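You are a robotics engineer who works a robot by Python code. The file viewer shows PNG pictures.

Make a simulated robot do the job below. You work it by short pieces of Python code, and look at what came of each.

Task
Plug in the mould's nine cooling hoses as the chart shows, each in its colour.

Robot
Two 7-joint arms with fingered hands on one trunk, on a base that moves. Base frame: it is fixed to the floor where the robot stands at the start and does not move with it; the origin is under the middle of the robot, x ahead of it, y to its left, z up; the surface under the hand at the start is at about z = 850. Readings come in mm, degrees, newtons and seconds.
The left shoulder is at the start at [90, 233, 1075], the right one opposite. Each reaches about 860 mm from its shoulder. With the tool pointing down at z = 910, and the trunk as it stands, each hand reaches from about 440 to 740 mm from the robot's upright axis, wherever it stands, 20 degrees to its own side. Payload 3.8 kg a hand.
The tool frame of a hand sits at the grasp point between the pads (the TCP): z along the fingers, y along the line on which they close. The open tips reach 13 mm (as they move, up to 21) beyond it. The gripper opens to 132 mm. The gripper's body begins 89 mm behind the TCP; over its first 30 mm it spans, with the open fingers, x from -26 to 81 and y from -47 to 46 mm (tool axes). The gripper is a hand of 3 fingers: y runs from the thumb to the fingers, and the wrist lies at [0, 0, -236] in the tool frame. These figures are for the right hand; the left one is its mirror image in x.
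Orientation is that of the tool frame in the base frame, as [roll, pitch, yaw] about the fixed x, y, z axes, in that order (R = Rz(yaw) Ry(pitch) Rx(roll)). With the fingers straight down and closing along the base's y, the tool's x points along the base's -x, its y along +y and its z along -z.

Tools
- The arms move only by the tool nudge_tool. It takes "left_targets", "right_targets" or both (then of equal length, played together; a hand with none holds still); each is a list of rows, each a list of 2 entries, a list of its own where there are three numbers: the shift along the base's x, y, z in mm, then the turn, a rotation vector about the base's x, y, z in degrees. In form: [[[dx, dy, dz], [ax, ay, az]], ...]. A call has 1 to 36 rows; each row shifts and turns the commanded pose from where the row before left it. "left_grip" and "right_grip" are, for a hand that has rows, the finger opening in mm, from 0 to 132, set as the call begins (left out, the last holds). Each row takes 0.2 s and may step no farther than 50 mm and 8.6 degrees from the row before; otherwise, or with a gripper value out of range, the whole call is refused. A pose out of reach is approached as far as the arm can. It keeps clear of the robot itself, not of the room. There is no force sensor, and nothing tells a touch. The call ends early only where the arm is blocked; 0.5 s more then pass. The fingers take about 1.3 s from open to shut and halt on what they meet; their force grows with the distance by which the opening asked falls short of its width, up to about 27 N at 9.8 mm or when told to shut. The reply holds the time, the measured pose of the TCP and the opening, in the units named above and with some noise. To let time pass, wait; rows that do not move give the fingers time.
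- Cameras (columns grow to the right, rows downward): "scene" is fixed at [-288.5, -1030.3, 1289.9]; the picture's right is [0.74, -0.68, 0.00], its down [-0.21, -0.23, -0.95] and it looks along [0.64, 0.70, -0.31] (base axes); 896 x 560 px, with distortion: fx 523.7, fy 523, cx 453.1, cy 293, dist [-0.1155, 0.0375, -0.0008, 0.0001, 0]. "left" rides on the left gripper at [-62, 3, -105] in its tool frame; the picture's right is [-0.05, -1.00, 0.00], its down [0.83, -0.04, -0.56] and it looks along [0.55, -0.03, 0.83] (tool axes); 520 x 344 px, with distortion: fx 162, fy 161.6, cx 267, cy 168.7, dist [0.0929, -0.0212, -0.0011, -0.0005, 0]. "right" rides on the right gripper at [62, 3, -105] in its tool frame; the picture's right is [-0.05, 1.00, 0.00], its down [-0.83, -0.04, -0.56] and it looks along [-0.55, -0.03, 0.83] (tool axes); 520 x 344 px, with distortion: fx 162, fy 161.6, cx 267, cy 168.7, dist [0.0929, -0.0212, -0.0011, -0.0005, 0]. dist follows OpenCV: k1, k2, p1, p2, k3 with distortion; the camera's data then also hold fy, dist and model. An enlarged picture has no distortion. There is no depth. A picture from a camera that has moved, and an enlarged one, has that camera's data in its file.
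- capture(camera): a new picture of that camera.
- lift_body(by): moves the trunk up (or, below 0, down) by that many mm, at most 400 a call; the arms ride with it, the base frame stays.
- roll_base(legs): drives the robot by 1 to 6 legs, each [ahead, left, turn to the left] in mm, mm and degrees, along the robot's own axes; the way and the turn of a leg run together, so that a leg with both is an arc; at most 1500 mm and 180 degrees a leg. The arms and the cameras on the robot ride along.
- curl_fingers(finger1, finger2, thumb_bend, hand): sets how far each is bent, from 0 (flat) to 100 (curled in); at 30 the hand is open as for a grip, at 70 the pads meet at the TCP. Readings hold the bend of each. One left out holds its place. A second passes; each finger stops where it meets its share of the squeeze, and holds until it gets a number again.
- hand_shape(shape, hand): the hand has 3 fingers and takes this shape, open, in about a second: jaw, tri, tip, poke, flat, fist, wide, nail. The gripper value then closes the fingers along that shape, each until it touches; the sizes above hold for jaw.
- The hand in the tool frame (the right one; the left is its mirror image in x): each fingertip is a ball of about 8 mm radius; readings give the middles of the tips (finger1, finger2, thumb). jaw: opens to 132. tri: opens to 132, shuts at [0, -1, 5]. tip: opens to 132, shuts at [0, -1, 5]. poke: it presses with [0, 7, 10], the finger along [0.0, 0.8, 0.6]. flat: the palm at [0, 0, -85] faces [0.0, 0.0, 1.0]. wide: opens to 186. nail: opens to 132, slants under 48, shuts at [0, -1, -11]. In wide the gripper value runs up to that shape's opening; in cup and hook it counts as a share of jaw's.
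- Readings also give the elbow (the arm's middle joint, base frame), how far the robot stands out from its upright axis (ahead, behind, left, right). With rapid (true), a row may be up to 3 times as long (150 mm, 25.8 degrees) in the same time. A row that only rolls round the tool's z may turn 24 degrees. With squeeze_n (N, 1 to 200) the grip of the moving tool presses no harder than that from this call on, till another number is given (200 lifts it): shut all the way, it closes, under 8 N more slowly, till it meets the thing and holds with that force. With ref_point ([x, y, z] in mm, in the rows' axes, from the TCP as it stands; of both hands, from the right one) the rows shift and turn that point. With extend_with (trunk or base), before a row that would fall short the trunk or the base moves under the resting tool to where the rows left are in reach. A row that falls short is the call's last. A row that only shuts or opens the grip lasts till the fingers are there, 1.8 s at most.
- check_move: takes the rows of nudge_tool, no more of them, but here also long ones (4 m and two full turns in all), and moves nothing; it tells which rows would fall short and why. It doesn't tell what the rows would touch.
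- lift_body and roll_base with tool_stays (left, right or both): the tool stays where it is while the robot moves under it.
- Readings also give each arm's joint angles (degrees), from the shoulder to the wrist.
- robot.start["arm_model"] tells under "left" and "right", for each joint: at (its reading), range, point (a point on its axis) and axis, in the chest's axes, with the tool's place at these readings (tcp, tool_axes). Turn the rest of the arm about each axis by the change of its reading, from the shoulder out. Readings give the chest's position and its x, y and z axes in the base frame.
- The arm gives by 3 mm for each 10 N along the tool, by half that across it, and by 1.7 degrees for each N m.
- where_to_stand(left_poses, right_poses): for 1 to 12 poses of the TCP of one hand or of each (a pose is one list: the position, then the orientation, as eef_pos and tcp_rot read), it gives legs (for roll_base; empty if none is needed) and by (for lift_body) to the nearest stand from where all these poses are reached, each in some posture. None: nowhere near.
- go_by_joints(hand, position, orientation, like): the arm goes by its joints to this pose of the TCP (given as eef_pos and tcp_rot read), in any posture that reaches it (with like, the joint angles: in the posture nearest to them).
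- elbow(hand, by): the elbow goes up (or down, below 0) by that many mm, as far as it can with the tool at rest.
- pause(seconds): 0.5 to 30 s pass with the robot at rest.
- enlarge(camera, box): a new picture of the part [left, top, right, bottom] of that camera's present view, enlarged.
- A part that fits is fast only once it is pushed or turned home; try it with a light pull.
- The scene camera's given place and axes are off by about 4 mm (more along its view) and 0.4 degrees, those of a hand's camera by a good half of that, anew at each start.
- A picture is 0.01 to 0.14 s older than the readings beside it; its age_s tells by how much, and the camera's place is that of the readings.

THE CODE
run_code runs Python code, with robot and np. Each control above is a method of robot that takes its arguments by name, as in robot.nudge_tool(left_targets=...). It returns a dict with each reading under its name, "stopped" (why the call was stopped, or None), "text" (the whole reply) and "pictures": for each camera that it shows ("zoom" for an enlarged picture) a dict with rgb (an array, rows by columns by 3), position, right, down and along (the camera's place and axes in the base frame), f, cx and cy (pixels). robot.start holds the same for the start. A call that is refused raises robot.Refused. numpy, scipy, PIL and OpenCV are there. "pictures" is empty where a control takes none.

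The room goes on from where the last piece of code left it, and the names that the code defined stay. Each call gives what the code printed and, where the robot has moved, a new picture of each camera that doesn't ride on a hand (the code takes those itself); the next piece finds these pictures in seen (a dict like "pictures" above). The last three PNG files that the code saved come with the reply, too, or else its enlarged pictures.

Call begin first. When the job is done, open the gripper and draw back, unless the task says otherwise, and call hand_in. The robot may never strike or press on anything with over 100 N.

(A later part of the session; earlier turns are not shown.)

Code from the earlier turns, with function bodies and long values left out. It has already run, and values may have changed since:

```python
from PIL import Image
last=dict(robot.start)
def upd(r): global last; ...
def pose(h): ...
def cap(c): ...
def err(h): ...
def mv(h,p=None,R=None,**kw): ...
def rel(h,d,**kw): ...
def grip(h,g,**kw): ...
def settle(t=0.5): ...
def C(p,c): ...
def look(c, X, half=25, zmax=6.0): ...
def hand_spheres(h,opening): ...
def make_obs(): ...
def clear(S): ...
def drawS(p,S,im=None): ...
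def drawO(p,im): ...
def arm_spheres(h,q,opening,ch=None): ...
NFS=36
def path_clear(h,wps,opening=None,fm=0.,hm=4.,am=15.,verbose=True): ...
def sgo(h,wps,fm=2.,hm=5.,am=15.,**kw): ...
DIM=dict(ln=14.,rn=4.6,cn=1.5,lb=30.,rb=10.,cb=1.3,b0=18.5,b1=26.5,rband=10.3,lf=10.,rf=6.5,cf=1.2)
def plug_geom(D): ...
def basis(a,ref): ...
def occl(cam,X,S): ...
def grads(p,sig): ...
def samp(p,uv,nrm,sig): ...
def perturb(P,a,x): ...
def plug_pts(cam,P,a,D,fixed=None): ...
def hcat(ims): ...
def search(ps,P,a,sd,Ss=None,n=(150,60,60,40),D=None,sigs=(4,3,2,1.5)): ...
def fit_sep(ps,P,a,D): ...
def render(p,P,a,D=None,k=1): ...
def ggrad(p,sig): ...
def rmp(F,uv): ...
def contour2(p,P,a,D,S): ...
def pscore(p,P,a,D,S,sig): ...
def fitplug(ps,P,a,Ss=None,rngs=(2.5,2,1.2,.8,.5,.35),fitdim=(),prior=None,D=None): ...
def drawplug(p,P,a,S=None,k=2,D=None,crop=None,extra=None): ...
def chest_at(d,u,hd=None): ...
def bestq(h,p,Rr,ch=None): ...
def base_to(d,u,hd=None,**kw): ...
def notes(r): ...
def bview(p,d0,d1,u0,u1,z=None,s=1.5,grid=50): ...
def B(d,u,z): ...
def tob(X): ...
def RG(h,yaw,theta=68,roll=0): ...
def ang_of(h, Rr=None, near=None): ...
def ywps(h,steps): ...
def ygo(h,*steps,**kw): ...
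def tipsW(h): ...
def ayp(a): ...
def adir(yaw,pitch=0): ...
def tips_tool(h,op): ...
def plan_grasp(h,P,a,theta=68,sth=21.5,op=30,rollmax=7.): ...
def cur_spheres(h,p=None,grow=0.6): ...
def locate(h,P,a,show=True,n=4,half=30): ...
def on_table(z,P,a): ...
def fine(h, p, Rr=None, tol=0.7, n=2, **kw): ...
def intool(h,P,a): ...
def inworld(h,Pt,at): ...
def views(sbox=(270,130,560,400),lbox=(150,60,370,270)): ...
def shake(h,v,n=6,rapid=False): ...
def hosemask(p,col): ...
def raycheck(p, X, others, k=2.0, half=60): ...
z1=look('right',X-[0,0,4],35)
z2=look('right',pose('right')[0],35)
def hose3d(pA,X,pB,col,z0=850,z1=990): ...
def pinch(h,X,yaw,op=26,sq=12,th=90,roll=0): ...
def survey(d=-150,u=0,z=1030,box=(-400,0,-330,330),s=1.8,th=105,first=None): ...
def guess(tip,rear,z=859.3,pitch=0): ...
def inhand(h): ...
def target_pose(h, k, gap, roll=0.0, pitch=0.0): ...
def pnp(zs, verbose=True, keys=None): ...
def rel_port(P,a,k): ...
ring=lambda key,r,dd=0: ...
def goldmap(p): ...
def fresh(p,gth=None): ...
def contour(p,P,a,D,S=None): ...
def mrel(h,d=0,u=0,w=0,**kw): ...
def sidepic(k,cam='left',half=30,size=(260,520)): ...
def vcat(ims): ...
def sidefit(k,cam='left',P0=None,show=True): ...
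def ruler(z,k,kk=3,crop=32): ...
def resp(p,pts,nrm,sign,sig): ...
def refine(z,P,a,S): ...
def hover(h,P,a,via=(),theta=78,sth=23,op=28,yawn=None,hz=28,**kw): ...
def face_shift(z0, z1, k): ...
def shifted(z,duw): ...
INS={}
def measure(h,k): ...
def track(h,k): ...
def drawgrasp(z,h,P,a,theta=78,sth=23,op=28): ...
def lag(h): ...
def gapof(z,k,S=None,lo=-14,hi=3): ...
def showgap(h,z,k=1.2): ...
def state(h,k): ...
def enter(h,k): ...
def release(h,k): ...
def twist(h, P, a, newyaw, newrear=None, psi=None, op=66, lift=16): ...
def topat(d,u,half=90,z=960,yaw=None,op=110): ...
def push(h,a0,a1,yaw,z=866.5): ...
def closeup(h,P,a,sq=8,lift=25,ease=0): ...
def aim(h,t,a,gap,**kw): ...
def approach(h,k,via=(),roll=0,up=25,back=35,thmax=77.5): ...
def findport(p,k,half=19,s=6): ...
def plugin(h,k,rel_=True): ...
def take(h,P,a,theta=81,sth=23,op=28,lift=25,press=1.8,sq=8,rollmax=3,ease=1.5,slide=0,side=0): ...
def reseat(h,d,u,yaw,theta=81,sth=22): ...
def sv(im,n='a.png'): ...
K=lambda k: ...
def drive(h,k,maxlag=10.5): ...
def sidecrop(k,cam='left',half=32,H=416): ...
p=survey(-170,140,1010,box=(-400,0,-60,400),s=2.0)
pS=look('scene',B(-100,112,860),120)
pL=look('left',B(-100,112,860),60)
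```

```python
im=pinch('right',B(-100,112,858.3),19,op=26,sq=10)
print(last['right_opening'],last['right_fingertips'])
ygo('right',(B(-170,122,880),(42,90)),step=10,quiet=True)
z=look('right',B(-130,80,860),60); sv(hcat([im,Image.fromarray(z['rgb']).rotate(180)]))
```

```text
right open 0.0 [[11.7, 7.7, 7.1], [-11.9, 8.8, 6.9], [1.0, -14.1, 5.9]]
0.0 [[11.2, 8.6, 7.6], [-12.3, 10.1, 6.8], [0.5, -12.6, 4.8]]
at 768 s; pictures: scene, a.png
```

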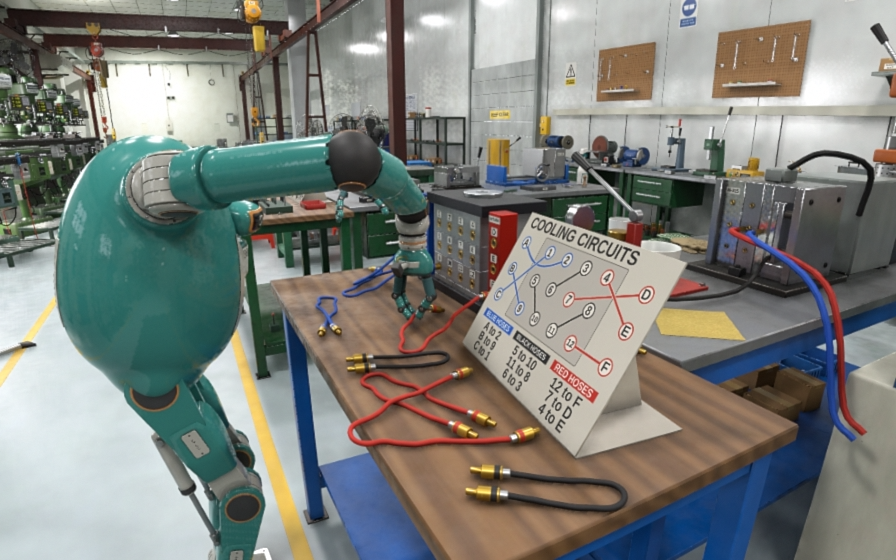

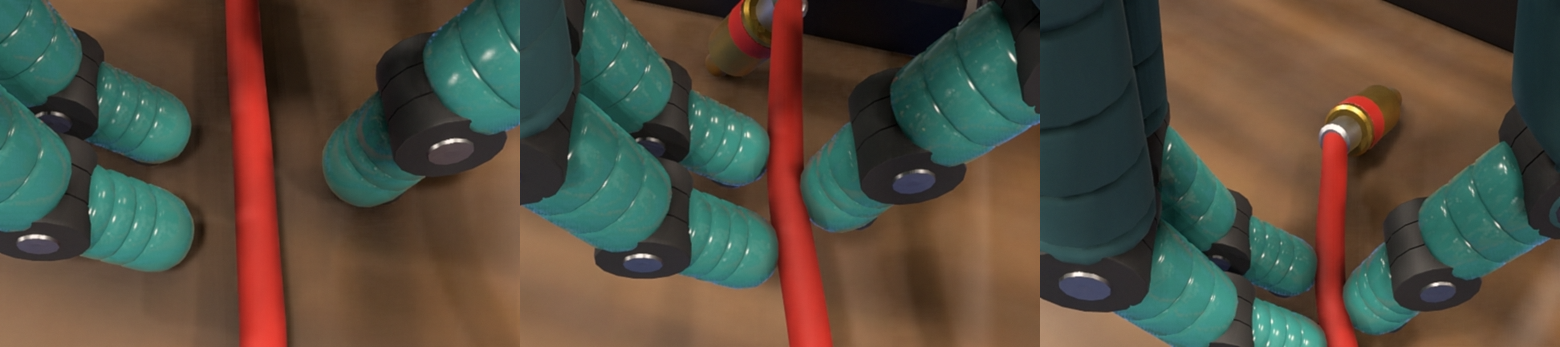

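```python
ygo('right',(B(-172,128,866.5),(50,90)),step=6,quiet=True,fm=-2)
grip('right',30,squeeze_n=200); rel('right',[0,0,50],step=12,quiet=True)
p=topat(-140,120,half=120,yaw=10,z=985)
```

```text
right open 31.1 [[11.3, 22.6, 4.9], [-12.4, 22.1, 5.2], [-0.3, -25.1, 3.9]]
right open 110.8 [[12.1, 63.7, 5.7], [-12.0, 63.2, 5.2], [0.1, -65.5, 4.3]]
at 775 s; pictures: scene, a.png
```

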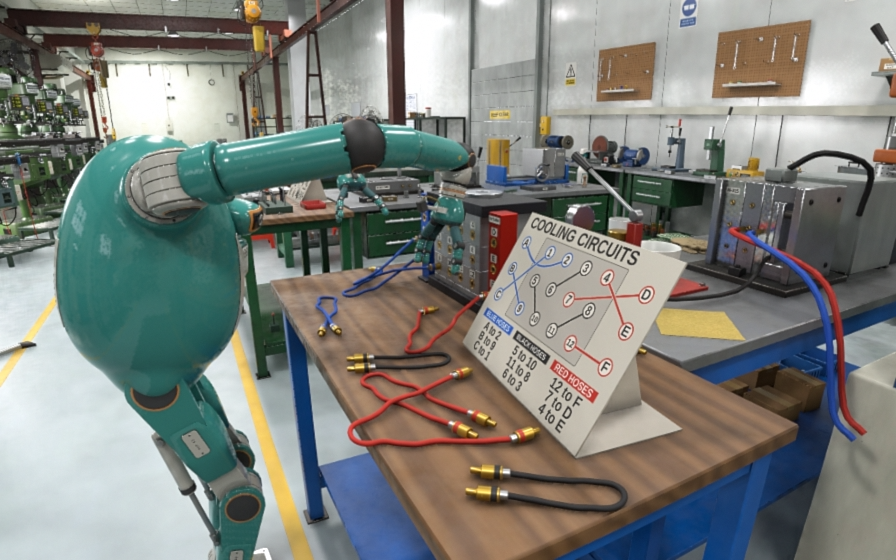

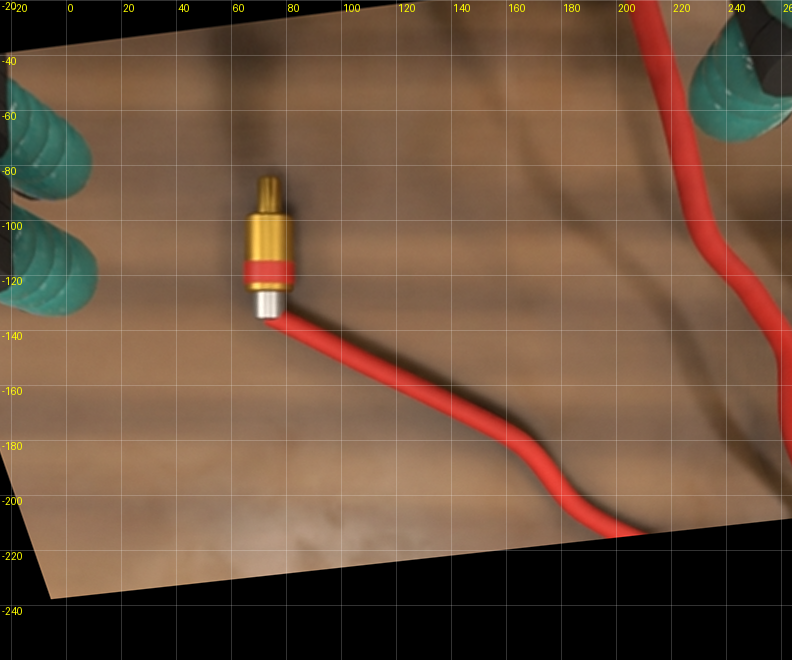

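```python
P,a=guess((-84,73.5),(-135.5,73))
P,a,im=hover('right',P,a,theta=81,hz=30)
im2=take('right',P,a,theta=81,sth=21)
sv(im2,'b.png')
if last['right_opening']>8:
    im=approach('right','12',via=[(B(-125,80,930),None)]); sv(im)
```

```text
plug [-97.4  73.6 858.1] [-0.1  1.1] scores [0.279, 0.279, 0.279, 0.279]
on table [-98.5  73.6 859.7] -0.0129 q [99.4, 56.6, -101.0, 94.7, 93.9, -57.4, -30.9]
standing [ 0.9 -1.4  0.8]
zo 2.6 ang [-0.1 81.   3. ] at [ 0.  -0.5  0.5] cmd [-0.9  1.4 -2.6] tips z [860.1 863.4 861.4]
plug [-98.7  73.3 857.9] [0.  0.5] scores [0.263]
plug moved 2.0
right open 11.1 [[11.8, 13.4, 5.9], [-12.0, 15.8, 6.5], [1.1, -14.9, 5.5]]
settled 12.8 [[12.0, 13.0, 5.4], [-11.8, 15.2, 4.7], [0.0, -14.0, 4.2]] [858.8 863.3 860.4]
lifted 12.7 [[12.0, 13.0, 5.4], [-11.8, 15.2, 4.7], [-0.6, -13.7, 2.5]]
plug [-96.1  73.8 879. ] [-1.  -1.8] scores [0.259, 0.259, 0.259]
in hand P [-23.3   0.3  14.4] theta 79.3 side -0.8 s [36.5 13.3 24.3] rad [12.4 16.5 16.2] lat [10.7 26.8 27.5]
q [100.8, 53.2, -100.1, 83.2, 95.0, -60.9, -39.7] 12.9 pitch 1.8
tip [-28.8   1.4  -1.6] ang [ 0.1 -0.6] port off [-0.3 -0.3] score 0.234 theta 77.0 s [34.1 11.5 23. ]
tip [-19.8   0.3  -0.1] ang [0.  0.6] port off [-0.2 -0.6] score 0.223 theta 75.9 s [33.6 10.5 22.5]
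at 789 s; pictures: scene, b.png, a.png
```

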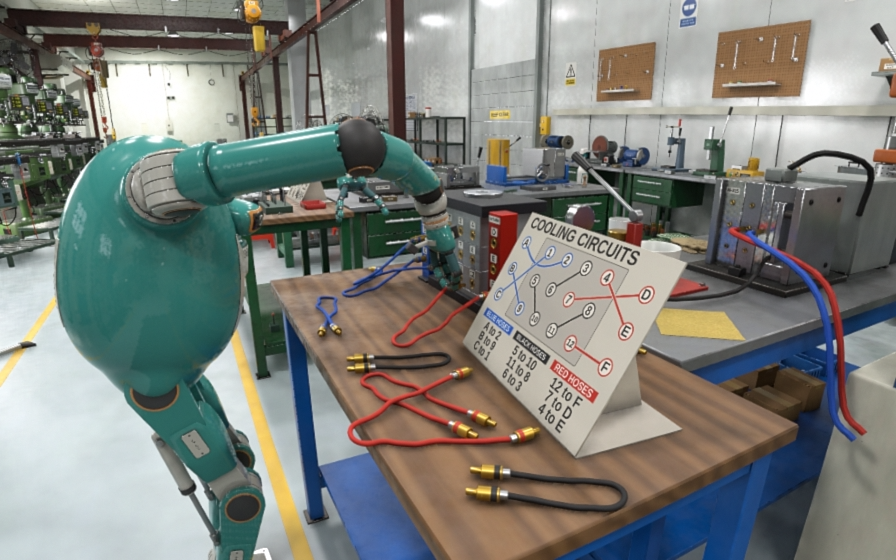

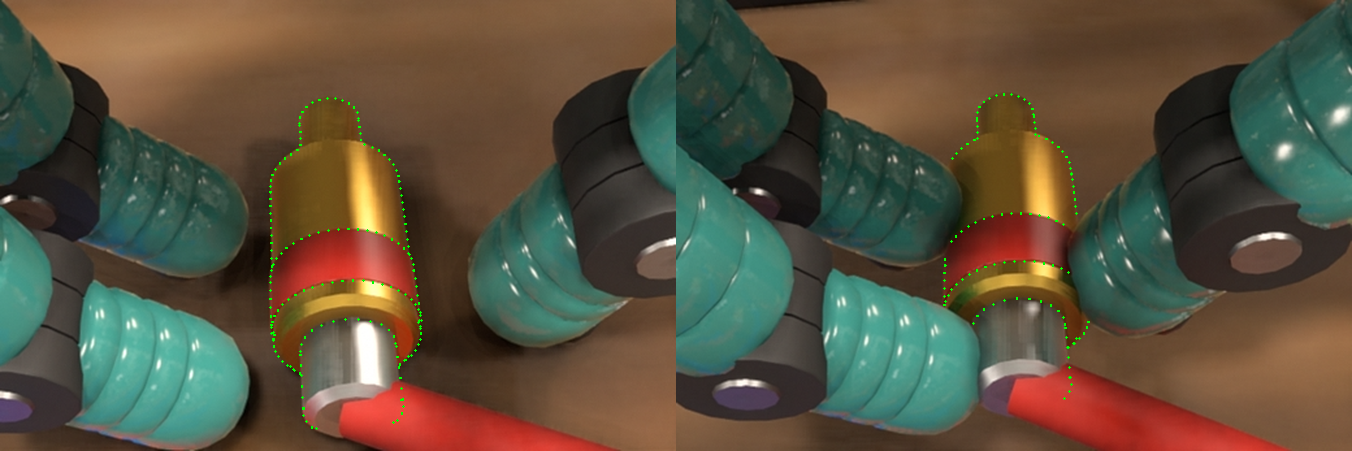

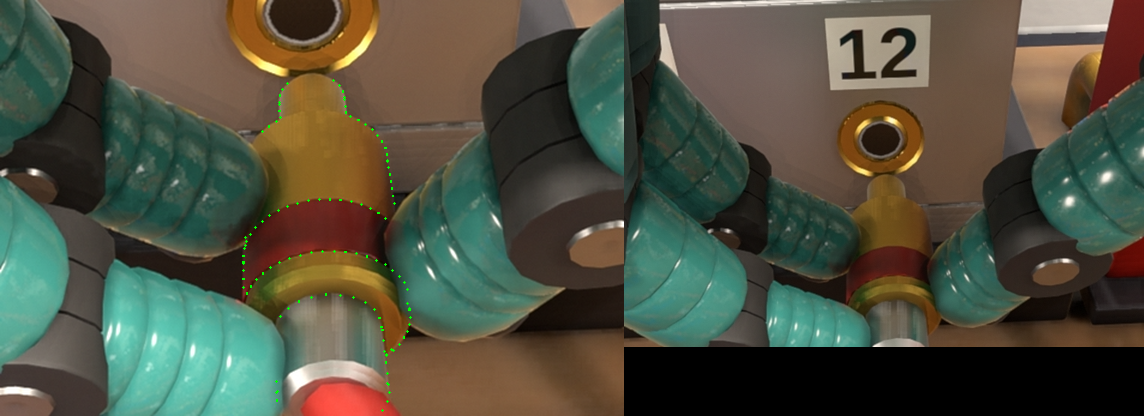

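```python
def enter(h,k):
    t=INS['t']; mrel(h,-4-t[0],-t[1],-t[2],step=6); settle()
    for i in range(3):
        t,sc,z=track(h,k)
        if sc<0.6: return False,z
        if np.abs(t[1:]).max()<1.0: break
        mrel(h,-2.5,-t[1]*0.6,-t[2]*0.6); mrel(h,2.5); settle()
    else:
        t,sc,z=track(h,k)
        if np.abs(t[1:]).max()>1.5: return False,z
    INS['l0']=lag(h)+[1,0,0]; mrel(h,9-t[0],-0.3*t[1],-0.3*t[2],step=3)
    t,g,s,l,z=state(h,k); INS['g']=g
    return (t[0]>3.5 and g>-11 and s>0.08),z
def drive(h,k,maxlag=10.5,sq1=15):
    g=INS['g']; up=np.radians(INS.get('pitch',0))*30
    if g<-5.5:
        mrel(h,-4-g,0.3*np.clip(-INS['tilt'][0],-2,2),0,step=3); t,g,s,l,z=state(h,k)
    grip(h,0,squeeze_n=sq1); full=False
    for i,st in enumerate([3,2.5,2,2,2,2,2,1.5]):
        mrel(h,st,0.3*np.clip(-INS['tilt'][0],-2,2),up/2*(i<2),step=3); gp=g
        t,g,s,l,z=state(h,k)
        if last[h+'_opening']<4: print('LOST'); g=-99; break
        if (g>-2.0 and l[0]>5.0 and t[0]>13 and i>0 and g-gp<1.0) or l[0]>maxlag or s<0.05: break
        if not full and g<-2.0 and (l[0]>4.5 or t[0]-(g+14)>4): grip(h,0,squeeze_n=200); full=True
    INS['g']=g
    return g,showgap(h,z)
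im=plugin('right','12'); sv(im)
```

```text
track tip [-3.6  0.4 -1. ] ang [0.1 0.6] match 0.98
track tip [ 5.4  0.  -0.3] ang [0.3 0.4] match 0.94
  gap -9.6 tilt [ 1.2 -1.6] 0.243 lag [ 1.4  0.5 -0.5] open 12.1
track tip [9.  0.1 0.3] ang [0.2 0.3] match 0.93
  gap -7.0 tilt [ 1.4 -1.7] 0.237 lag [ 3.4  1.  -0.6] open 12.1
right open 12.1 [[11.6, 12.7, 5.0], [-11.2, 13.9, 3.8], [0.7, -13.7, 3.6]]
track tip [10.  -0.4  0.7] ang [0.2 0.1] match 0.9
  gap -6.2 tilt [-0. -2.] 0.235 lag [ 4.7  1.1 -0.3] open 12.2
right open 12.3 [[12.6, 12.1, 4.8], [-11.7, 12.8, 4.9], [-0.3, -13.0, 2.4]]
track tip [11.6 -0.6 -0.1] ang [ 0.3 -0.1] match 0.88
  gap -4.6 tilt [-2.  -0.7] 0.217 lag [6.  0.5 0.6] open 12.8
track tip [15.4 -0.2  0.2] ang [ 0.1 -0.1] match 0.77
  gap -0.8 tilt [-0.6 -2.6] 0.231 lag [ 4.8  0.8 -0.3] open 12.8
track tip [16.5 -0.1 -0.5] ang [ 0.2 -0.2] match 0.76
  gap 0.3 tilt [-0.4 -1.9] 0.234 lag [ 6.1  1.4 -0.1] open 12.8
track tip [16.2 -0.2 -0.1] ang [ 0.3 -0.2] match 0.75
  gap -0.5 tilt [-0.1 -2.4] 0.23 lag [ 8.   1.4 -0.1] open 12.8
track tip [13.9 -0.1  1.7] ang [0.1 0.7] match 0.8
  gap -1.2 tilt [ 0.3 -1.4] 0.225 lag [-2.2  1.2 -0.3] open 12.5
pull: moved [-1.3  0.2 -0.3]
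right open 26.8 [[12.2, 21.6, 4.8], [-12.6, 21.3, 4.7], [-0.5, -22.4, 4.1]]
SEATED gap -1.6 [-0.6 -1.1] 0.234 match 0.88
at 802 s; pictures: scene, a.png
```

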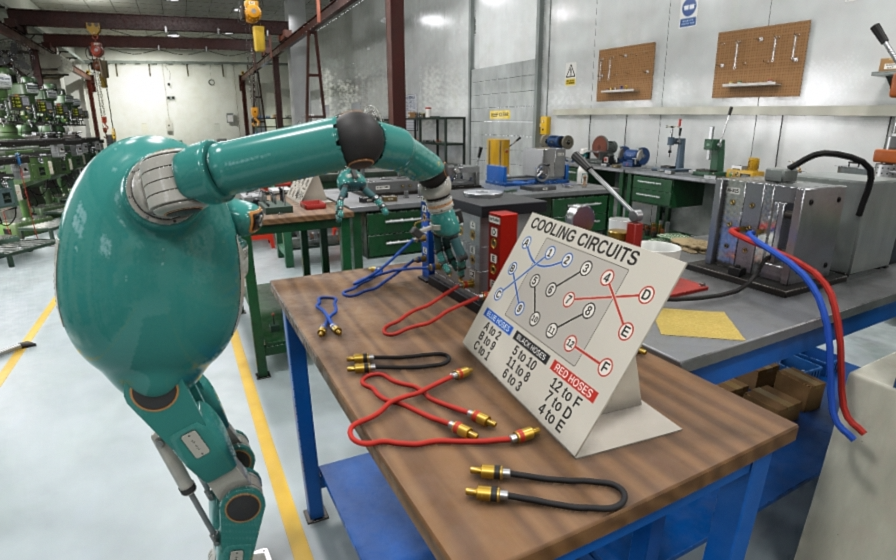

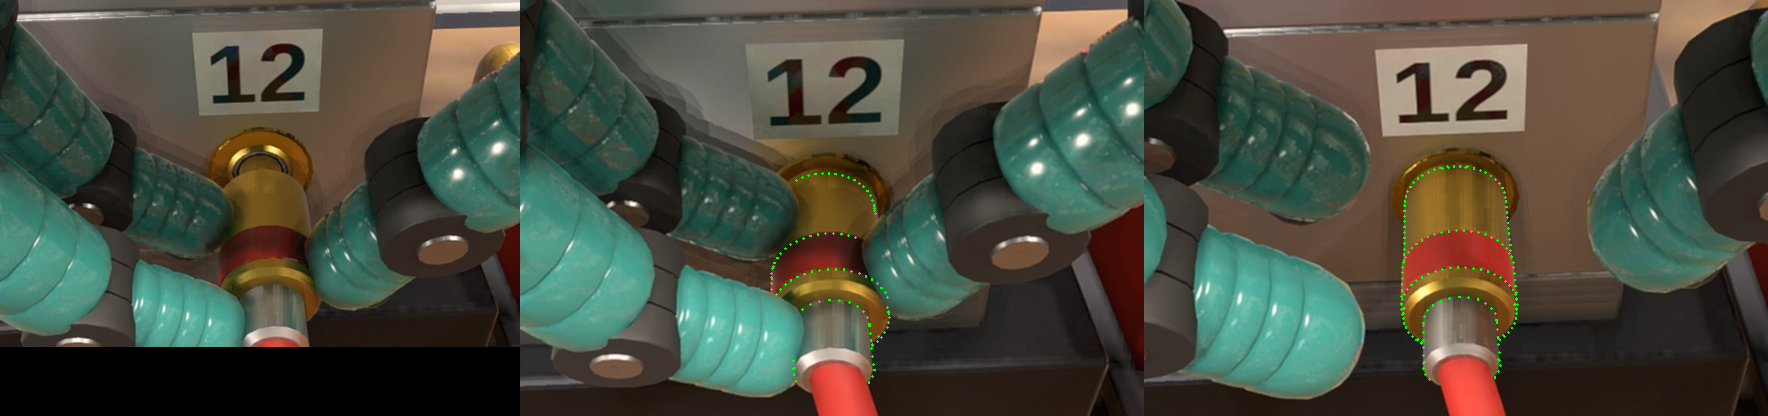

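```python
ygo('right',(B(-110,100,1010),None),quiet=True)
sv(sidecrop('12'),'b.png')
p=survey(-270,290,1020,box=(-430,-80,60,540),s=2.0)
```

```text
right open 124.7 [[10.9, 70.2, 4.7], [-12.4, 71.8, 5.5], [0.4, -72.4, 4.2]]
at 807 s; pictures: scene, b.png, a.png
```

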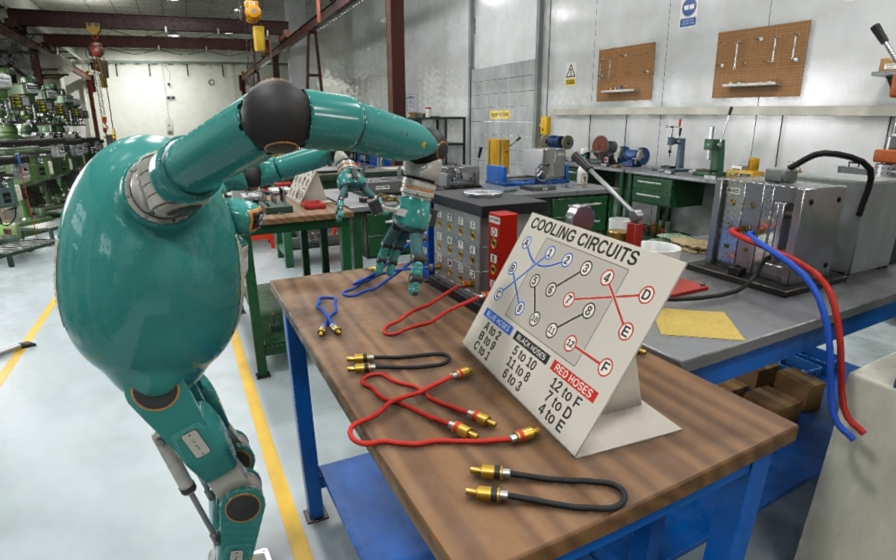

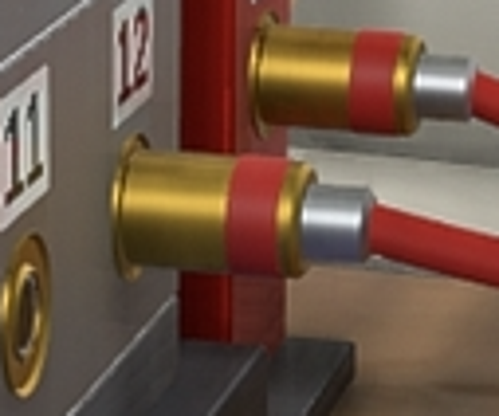

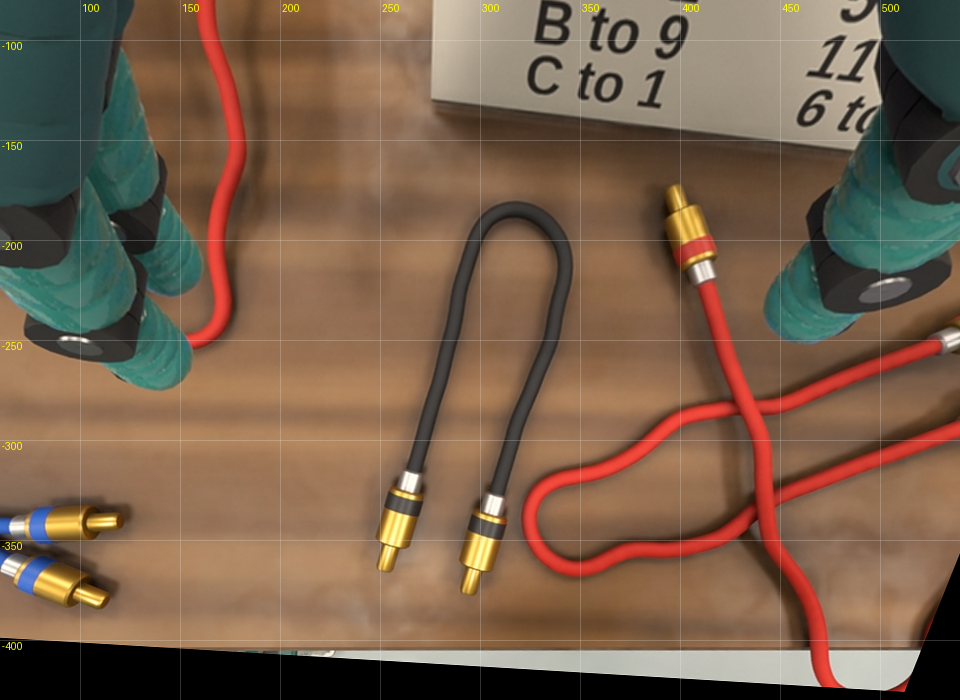

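```python
print(DIM)
def seg_d(S,A,Bb,r):
    v=Bb-A; t=np.clip((S[:,:3]-A)@v/(v@v),0,1); return np.linalg.norm(S[:,:3]-(A+t[:,None]*v),axis=1)-S[:,3]-r
def gclear(P,a,obs,op=28,theta=81,sth=21.5,side=0,h='right'):
    zo,pg,ang=plan_grasp(h,P,a,theta,sth,op,3); Rr=RG(h,*ang); H=hand_spheres(h,op)[:NFS]; S=np.c_[pg+side*adir(ang[0]+90)+H[:,:3]@Rr.T,H[:,3]]
    return [(round(float(seg_d(S,*o).min()),1),int(seg_d(S,*o).argmin())) for o in obs]
Pr,ar=guess((-377,294),(-327,307)); Pl,al=guess((-366,252),(-316,266))
red=[B(-364,340,854.5),B(-352,328,854.5),B(-340,325,854.5),B(-326,329,854.5),B(-318,340,854.5)]
obsR=[(Pl-3*al,Pl-25*al,9)]+[(red[i],red[i+1],4) for i in range(4)]
for op in (22,24,28): print(op,'right plug',gclear(Pr,ar,obsR,op),'left plug',gclear(Pl,al,[(Pr-3*ar,Pr-25*ar,9)],op))
print(hand_spheres('right',24)[:NFS].round(0))
```

```text
{'ln': 14.0, 'rn': 4.4, 'cn': 1.4, 'lb': 28.0, 'rb': 9.0, 'cb': 1.1, 'b0': 17, 'b1': 25, 'rband': 9.25, 'lf': 10, 'rf': 5.8, 'cf': 1.2}
22 right plug [(0.1, 27), (3.3, 12), (-4.9, 0), (-5.8, 0), (0.4, 0)] left plug [(4.4, 3)]
24 right plug [(-0.4, 27), (2.9, 12), (-5.0, 0), (-6.0, 0), (0.3, 0)] left plug [(4.0, 1)]
28 right plug [(-1.1, 27), (2.1, 12), (-4.8, 0), (-5.8, 0), (0.3, 0)] left plug [(2.7, 1)]
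[[ 12.  20.   4.   8.]
 [ 12.  26.  -4.   8.]
 [ 12.  33. -12.   8.]
 [ 12.  33. -12.  10.]
 [ 12.  33. -12.  10.]
 [ 12.  39. -26.  10.]
 [ 12.  46. -40.  10.]
 [ 12.  46. -40.  12.]
 [ 12.  46. -40.  12.]
 [ 12.  41. -56.  12.]
 [ 12.  35. -72.  12.]
 [ 12.  30. -88.  12.]
 [-12.  20.   4.   8.]
 [-12.  26.  -4.   8.]
 [-12.  33. -12.   8.]
 [-12.  33. -12.  10.]
 [-12.  33. -12.  10.]
 [-12.  39. -26.  10.]
 [-12.  46. -40.  10.]
 [-12.  46. -40.  12.]
 [-12.  46. -40.  12.]
 [-12.  41. -56.  12.]
 [-12.  35. -72.  12.]
 [-12.  30. -88.  12.]
 [  0. -20.   4.   8.]
 [  0. -26.  -4.   8.]
 [  0. -33. -12.   8.]
 [  0. -33. -12.  10.]
 [  0. -33. -12.  10.]
 [  0. -39. -26.  10.]
 [  0. -46. -40.  10.]
 [  0. -46. -40.  12.]
 [  0. -46. -40.  12.]
 [  0. -41. -56.  12.]
 [  0. -35. -72.  12.]
 [  0. -30. -88.  12.]]
at 807 s; pictures: none, as the robot has not moved
```

```python
r=hover('right',Pl,al,theta=81,hz=30,op=26,yawn=-195,via=[(B(-300,270,990),(-90,90))])
if r:
    P,a,im=r; sv(im)
```

```text
plug [-353.3  253.9  857.2] [163.3   1.4] scores [0.282, 0.282, 0.282, 0.282]
on table [-351.6  254.3  859.9] -0.0206 q [103.3, 91.8, -115.3, 121.9, 98.9, -66.9, 149.8]
at 813 s; pictures: scene, a.png
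```

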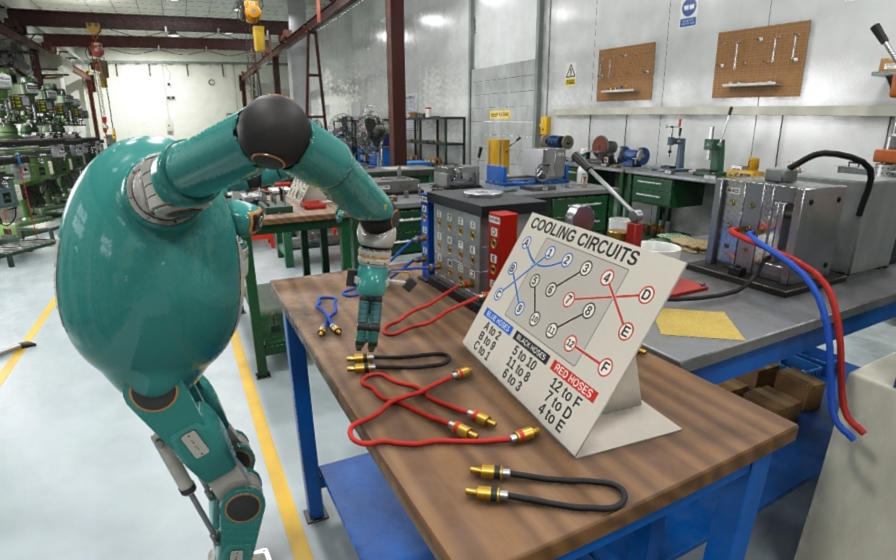

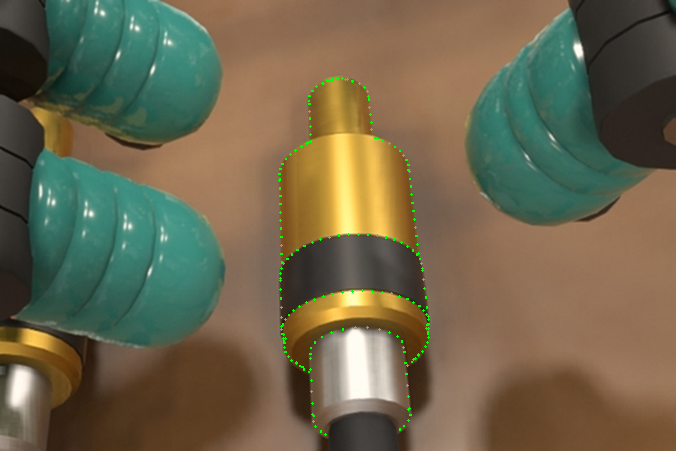

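```python
im2=take('right',P,a,theta=81,sth=21,op=26); sv(im2)
```

```text
standing [ 0.5  0.  -0.2]
zo 2.6 ang [163.3  81.    3. ] at [ 0.3 -0.2 -0.6] cmd [-0.5 -0.  -1.6] tips z [860.  864.  860.2]
plug [-352.7  255.4  856.3] [163.4   0.6] scores [0.282]
plug moved 2.0
right open 12.6 [[11.7, 13.0, 5.7], [-11.8, 15.3, 6.1], [0.0, -17.5, 4.1]]
settled 11.5 [[11.4, 13.4, 4.7], [-11.9, 16.3, 5.2], [0.4, -14.1, 4.0]] [860.6 863.9 861.5]
lifted 11.4 [[11.4, 13.4, 4.7], [-11.9, 16.3, 5.2], [0.4, -14.1, 4.0]]
plug [-355.3  255.   882.8] [161.7   3.1] scores [0.275, 0.275, 0.275]
in hand P [-22.6   0.1  12. ] theta 84.4 side -1.2 s [34.9 11.7 23.4] rad [13.2 17.  15.7] lat [17.2 19.6 21.2]
at 821 s; pictures: scene, a.png
```

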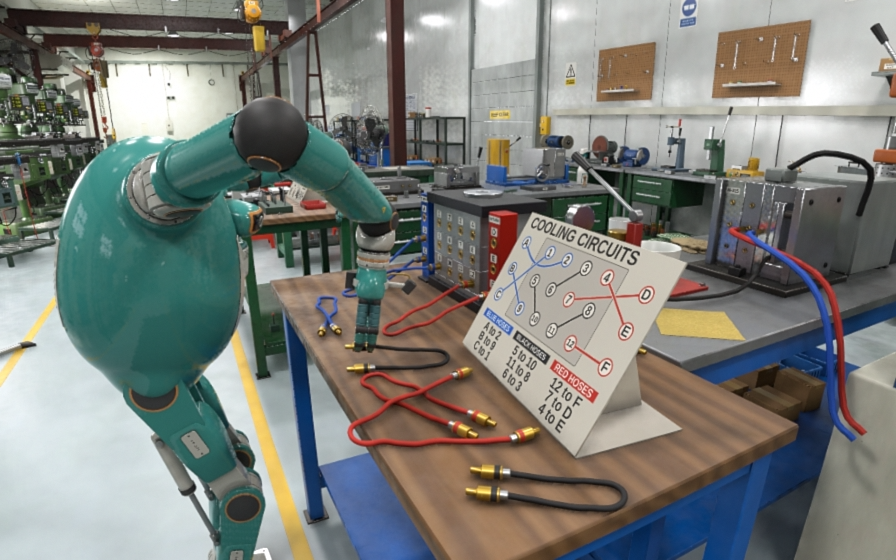

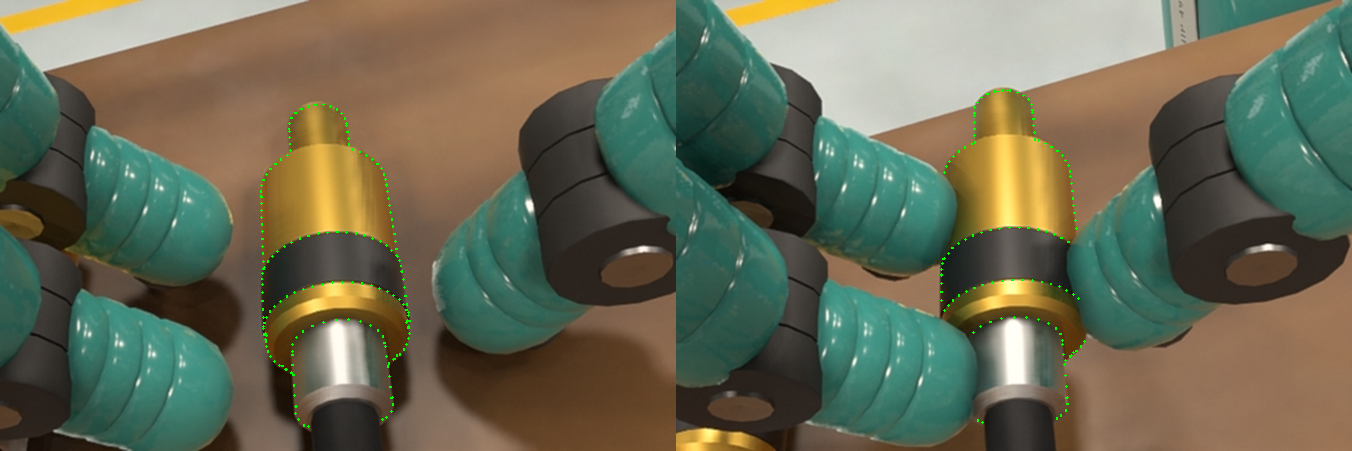

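```python
print(ang_of('right'))
okk=ygo('right',(B(-310,270,1000),(-180,81)),(B(-300,280,1130),(-150,80)),(B(-295,270,1215),(-100,78)),step=15)
sv(Image.fromarray(look('scene',B(-300,270,1030),220)['rgb']))
```

```text
[-196.7   81.     3. ]
right [ 232.9 -265.1 1213.5] [-179.9   11.8   64.8] e [-0.1 -1.5 -1.5] [ 0.2  0.  -0.3] open 0.0 q [125.7, 91.3, -87.4, 105.7, 113.4, -114.9, 51.0]
at 827 s; pictures: scene, a.png
```

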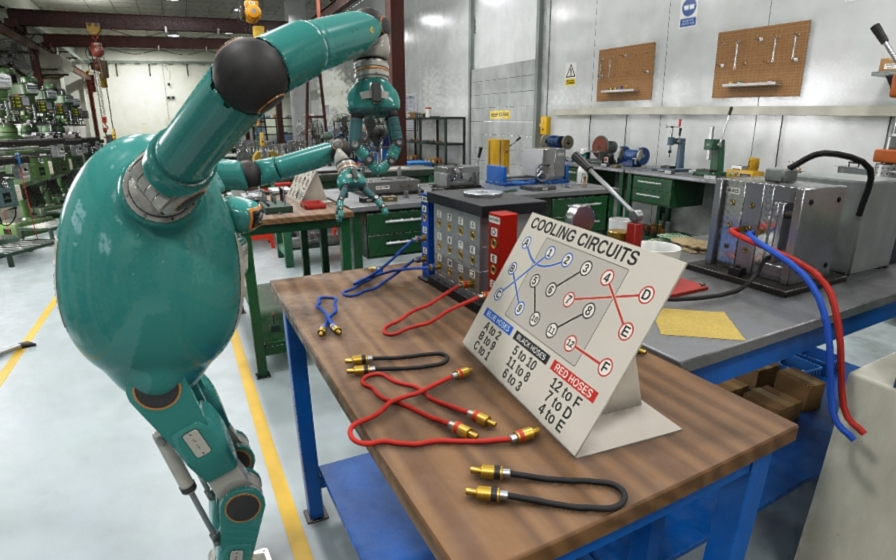

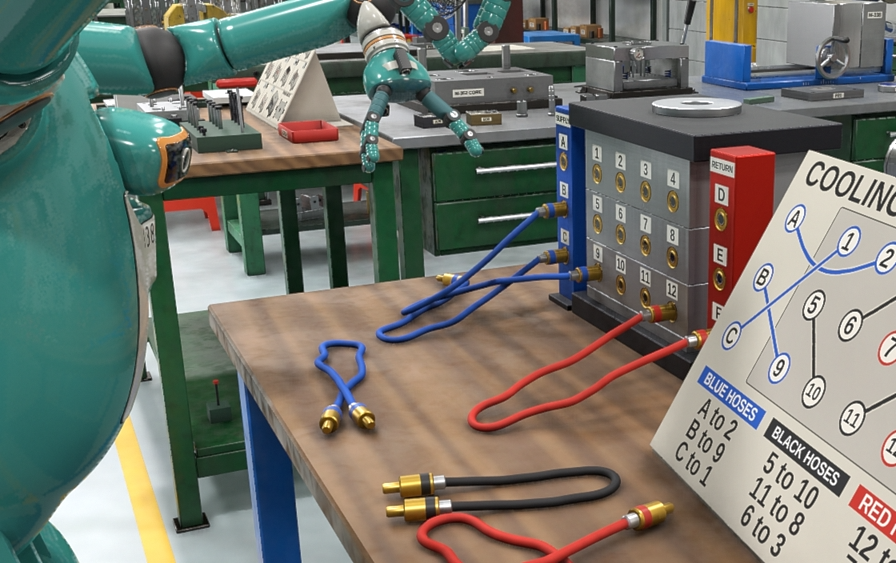

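```python
ygo('right',(B(-200,20,1040),(0,90)),grip=28,squeeze_n=200,quiet=True); settle()
ims=[]
def two():
    X=pose('right')[0]+[0,0,15]; return [Image.fromarray(look('right',X,40)['rgb']).rotate(180).resize((600,400)), Image.fromarray(look('scene',X,45)['rgb']).resize((640,400))]
print(last['right_fingertips']); a0=two()
r=upd(robot.hand_shape(shape='nail',hand='right')); print(r['text'])
for g in (48,36,28,18,10): grip('right',g)
grip('right',18); a1=two()
sv(vcat([hcat(a0),hcat(a1)]))
```

```text
[[11.6, 21.4, 4.7], [-11.9, 21.8, 5.2], [0.0, -22.8, 4.2]]
time_s: 831.9
left_eef_pos: [558.4, 298.4, 1029.7]
left_tcp_rot: [-179.9, -40.1, -99.0]
left_opening: 131.8
left_shape: jaw
left_bend: [30.0, 30.0, 30.0]
left_fingertips: [[-12.6, 73.7, 4.1], [11.8, 73.9, 4.9], [-0.2, -74.9, 4.0]]
left_joint angles: [60.4, 64.6, -33.4, 79.3, 111.6, -85.0, -149.8]
left_elbow: [328.2, 595.8, 1140.7]
right_eef_pos: [389.1, -46.6, 1039.6]
right_tcp_rot: [180.0, -0.1, 165.0]
right_opening: 131.8
right_shape: nail
right_bend: [31.0, 31.0, 31.0]
right_fingertips: [[12.4, 72.3, 5.6], [-12.2, 72.4, 5.3], [0.1, -73.3, 5.7]]
right_joint angles: [104.8, 55.7, -82.5, 100.2, 105.8, -85.6, -23.9]
right_elbow: [181.5, -260.8, 1290.1]
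trunk travel left (down, up): [-481.0, 1.0]
robot x, y, heading: [-16.7, 185.3, -14.5]
stands out: [611.0, 280.0, 556.0, 452.0]
chest position: [-28.8, 190.0, 1183.8]
chest axes: [[0.961, -0.2477, -0.1233], [0.2496, 0.9684, 0.0], [0.1194, -0.0308, 0.9924]]
right open 48.7 [[11.4, 31.0, -11.1], [-11.9, 32.0, -10.8], [0.9, -34.2, -11.1]]
right open 34.9 [[12.1, 24.8, -10.9], [-12.2, 24.5, -11.1], [0.4, -26.1, -12.0]]
right open 27.2 [[12.3, 20.9, -11.8], [-12.5, 20.8, -10.8], [-0.3, -22.7, -11.9]]
right open 18.2 [[11.6, 16.4, -11.1], [-12.1, 16.7, -11.4], [-0.6, -16.8, -12.6]]
right open 9.5 [[12.6, 12.1, -12.1], [-12.0, 12.4, -12.0], [0.4, -13.6, -13.7]]
right open 16.9 [[12.4, 16.5, -11.8], [-12.3, 17.7, -11.4], [0.1, -18.3, -12.0]]
at 840 s; pictures: scene, a.png
```

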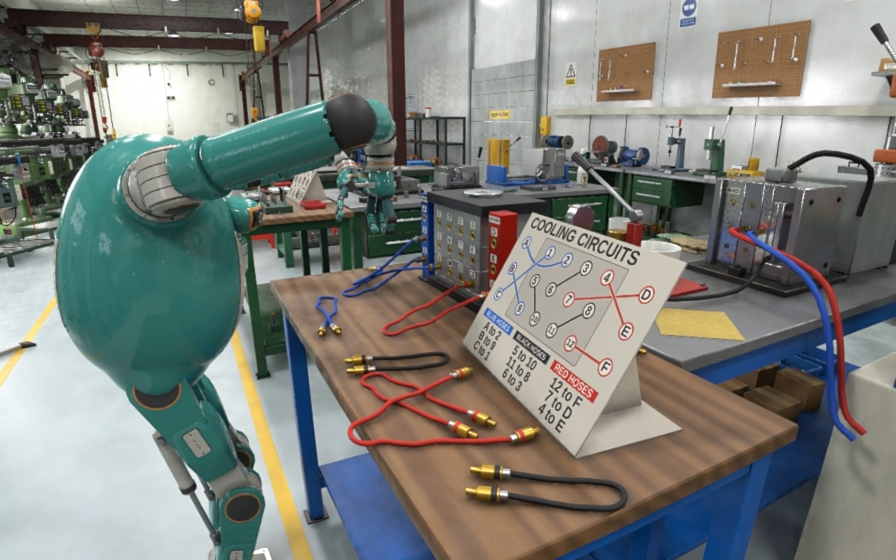

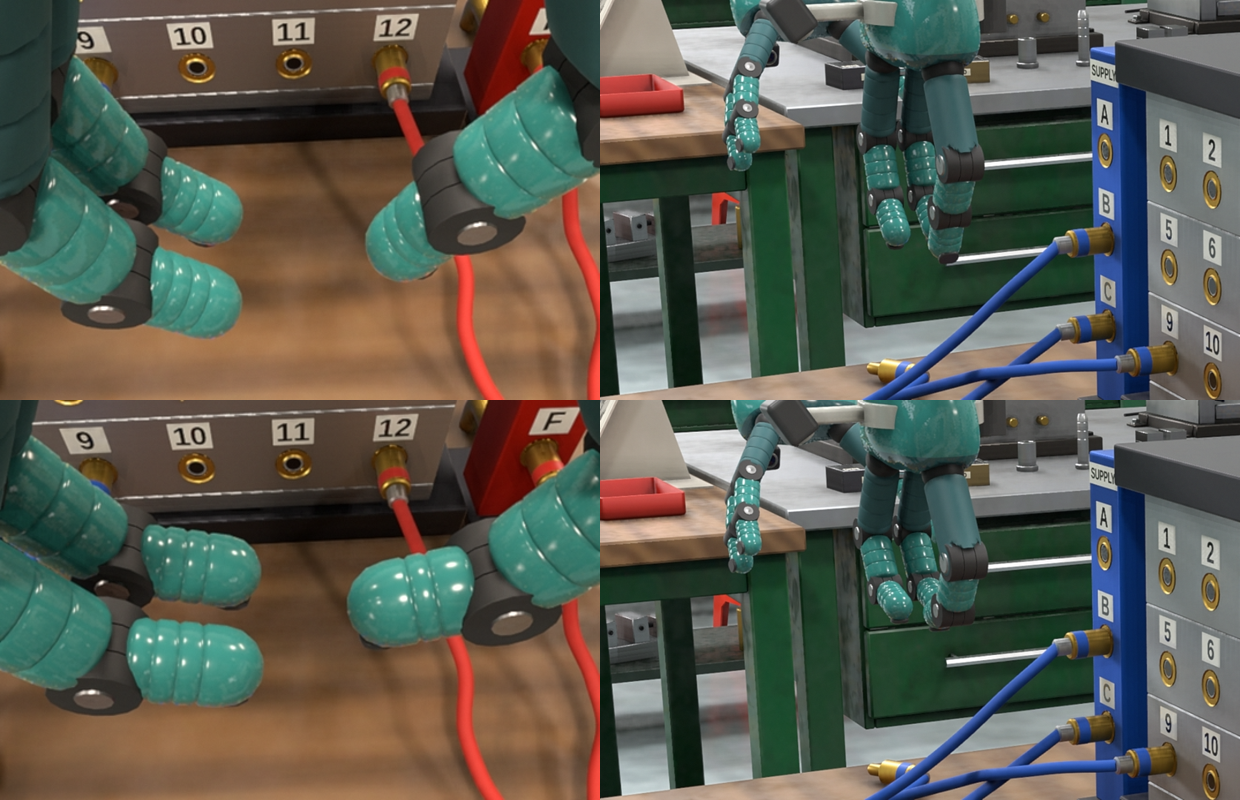

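```python
def touch(z0,zs):
    mv('right',B(-200,0,z0),step=20,quiet=True); settle(0.5)
    for z in zs:
        mv('right',B(-200,0,z),step=3,quiet=True); settle(0.4)
        T=np.mean([ (upd(robot.nudge_tool(right_targets=[[[0,0,0],[0,0,0]]])),tipsW('right')[:,2])[1] for i in range(2)],0)
        print(z,'err',err('right')[0][2].round(1),'tips',T.round(1),np.array(last['right_fingertips'])[:,2])
grip('right',22)
touch(870,[853,850,848,846,844])
mv('right',B(-200,0,849),quiet=True)
z1=look('scene',B(-200,0,865),40); z2=look('left',B(-200,0,865),40)
mv('right',B(-200,0,900),step=15,quiet=True)
r=upd(robot.hand_shape(shape='jaw',hand='right')); grip('right',22)
touch(885,[869,866,864,862,860])
mv('right',B(-200,0,930),step=15,quiet=True)
sv(hcat([Image.fromarray(z1['rgb']),Image.fromarray(z2['rgb']).rotate(180)]))
```

```text
right open 20.3 [[11.3, 18.4, -11.3], [-11.8, 19.4, -11.4], [0.4, -20.3, -11.7]]
Traceback (most recent call last):
  File "code144", line 8, in <module>
    touch(870,[853,850,848,846,844])
    ~~~~~^^^^^^^^^^^^^^^^^^^^^^^^^^^
  File "code144", line 4, in touch
    mv('right',B(-200,0,z),step=3,quiet=True); settle(0.4)
                                               ~~~~~~^^^^^
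  File "code19", line 5, in settle
    def settle(t=0.5): upd(robot.pause(seconds=t))
                           ~~~~~~~~~~~^^^^^^^^^^^
Refused: 0.4 is not a number from 0.5 to 30
at 844 s; pictures: scene
```

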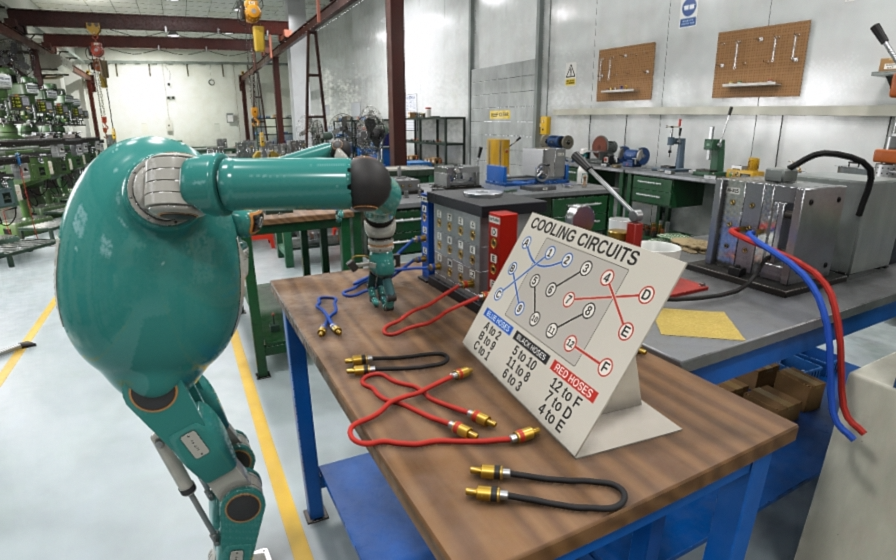

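```python
def touch(zs):
    for z in zs:
        mv('right',B(-200,0,z),step=3,quiet=True); settle(0.5)
        T=np.mean([ (upd(robot.nudge_tool(right_targets=[[[0,0,0],[0,0,0]]])),np.r_[tipsW('right')[:,2],err('right')[0][2]])[1] for i in range(3)],0)
        print(z,'err',T[3].round(1),'tips',T[:3].round(1),np.array(last['right_fingertips'])[:,2])
touch([852,850,848,846,844])
mv('right',B(-200,0,848),quiet=True)
z1=look('scene',B(-200,0,865),40); z2=look('left',B(-200,0,865),40)
mv('right',B(-200,0,900),step=15,quiet=True)
r=upd(robot.hand_shape(shape='jaw',hand='right')); grip('right',22)
mv('right',B(-200,0,875),step=15,quiet=True)
touch([868,866,864,862,860])
mv('right',B(-200,0,930),step=15,quiet=True)
sv(hcat([Image.fromarray(z1['rgb']),Image.fromarray(z2['rgb']).rotate(180)]))
```

```text
852 err 0.2 tips [863.6 863.7 863.9] [-11.3 -11.4 -11.7]
850 err 0.2 tips [861.6 861.7 861.9] [-11.3 -11.4 -11.7]
848 err 0.2 tips [859.5 859.6 859.8] [-11.3 -11.4 -11.7]
846 err 0.8 tips [858.1 858.2 858.5] [-11.3 -11.4 -11.7]
844 err 2.8 tips [857.4 858.2 859.4] [ -9.4 -11.4 -12.7]
right open 22.3 [[12.0, 18.4, 5.0], [-11.8, 17.9, 5.0], [-0.2, -19.9, 3.8]]
868 err 1.2 tips [864.3 864.  865.4] [5.  5.2 3.8]
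866 err 1.4 tips [862.5 862.2 863.6] [5.  5.2 3.8]
864 err 1.7 tips [860.7 860.5 861.8] [5.  5.2 3.8]
862 err 2.6 tips [859.5 859.3 860.8] [5.  5.2 3.8]
860 err 4.7 tips [859.7 859.4 860.9] [5.  5.2 3.8]
at 873 s; pictures: scene, a.png
```

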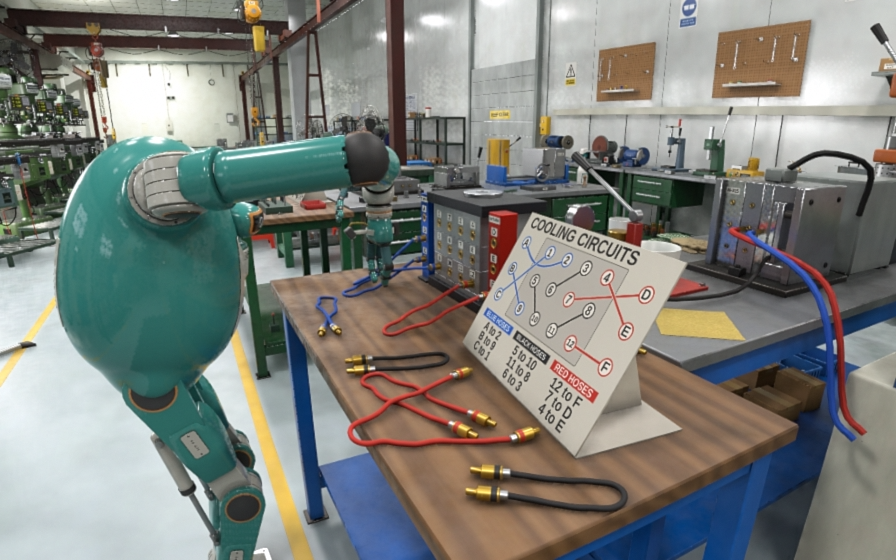

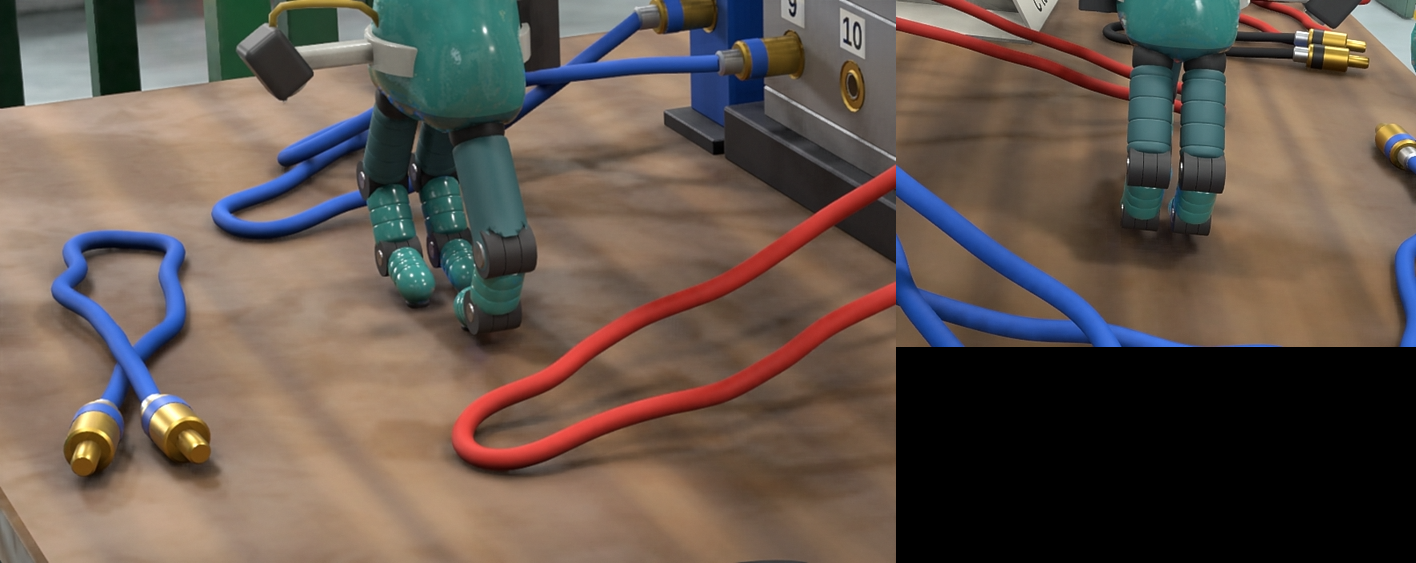

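```python
ygo('right',(B(-250,150,990),(-40,100)),quiet=True)
p=topat(-320,280,half=90,yaw=-60,z=975)
```

```text
right open 109.8 [[12.1, 61.8, 5.4], [-11.5, 63.0, 6.0], [-0.5, -64.9, 3.8]]
at 877 s; pictures: scene, a.png
```

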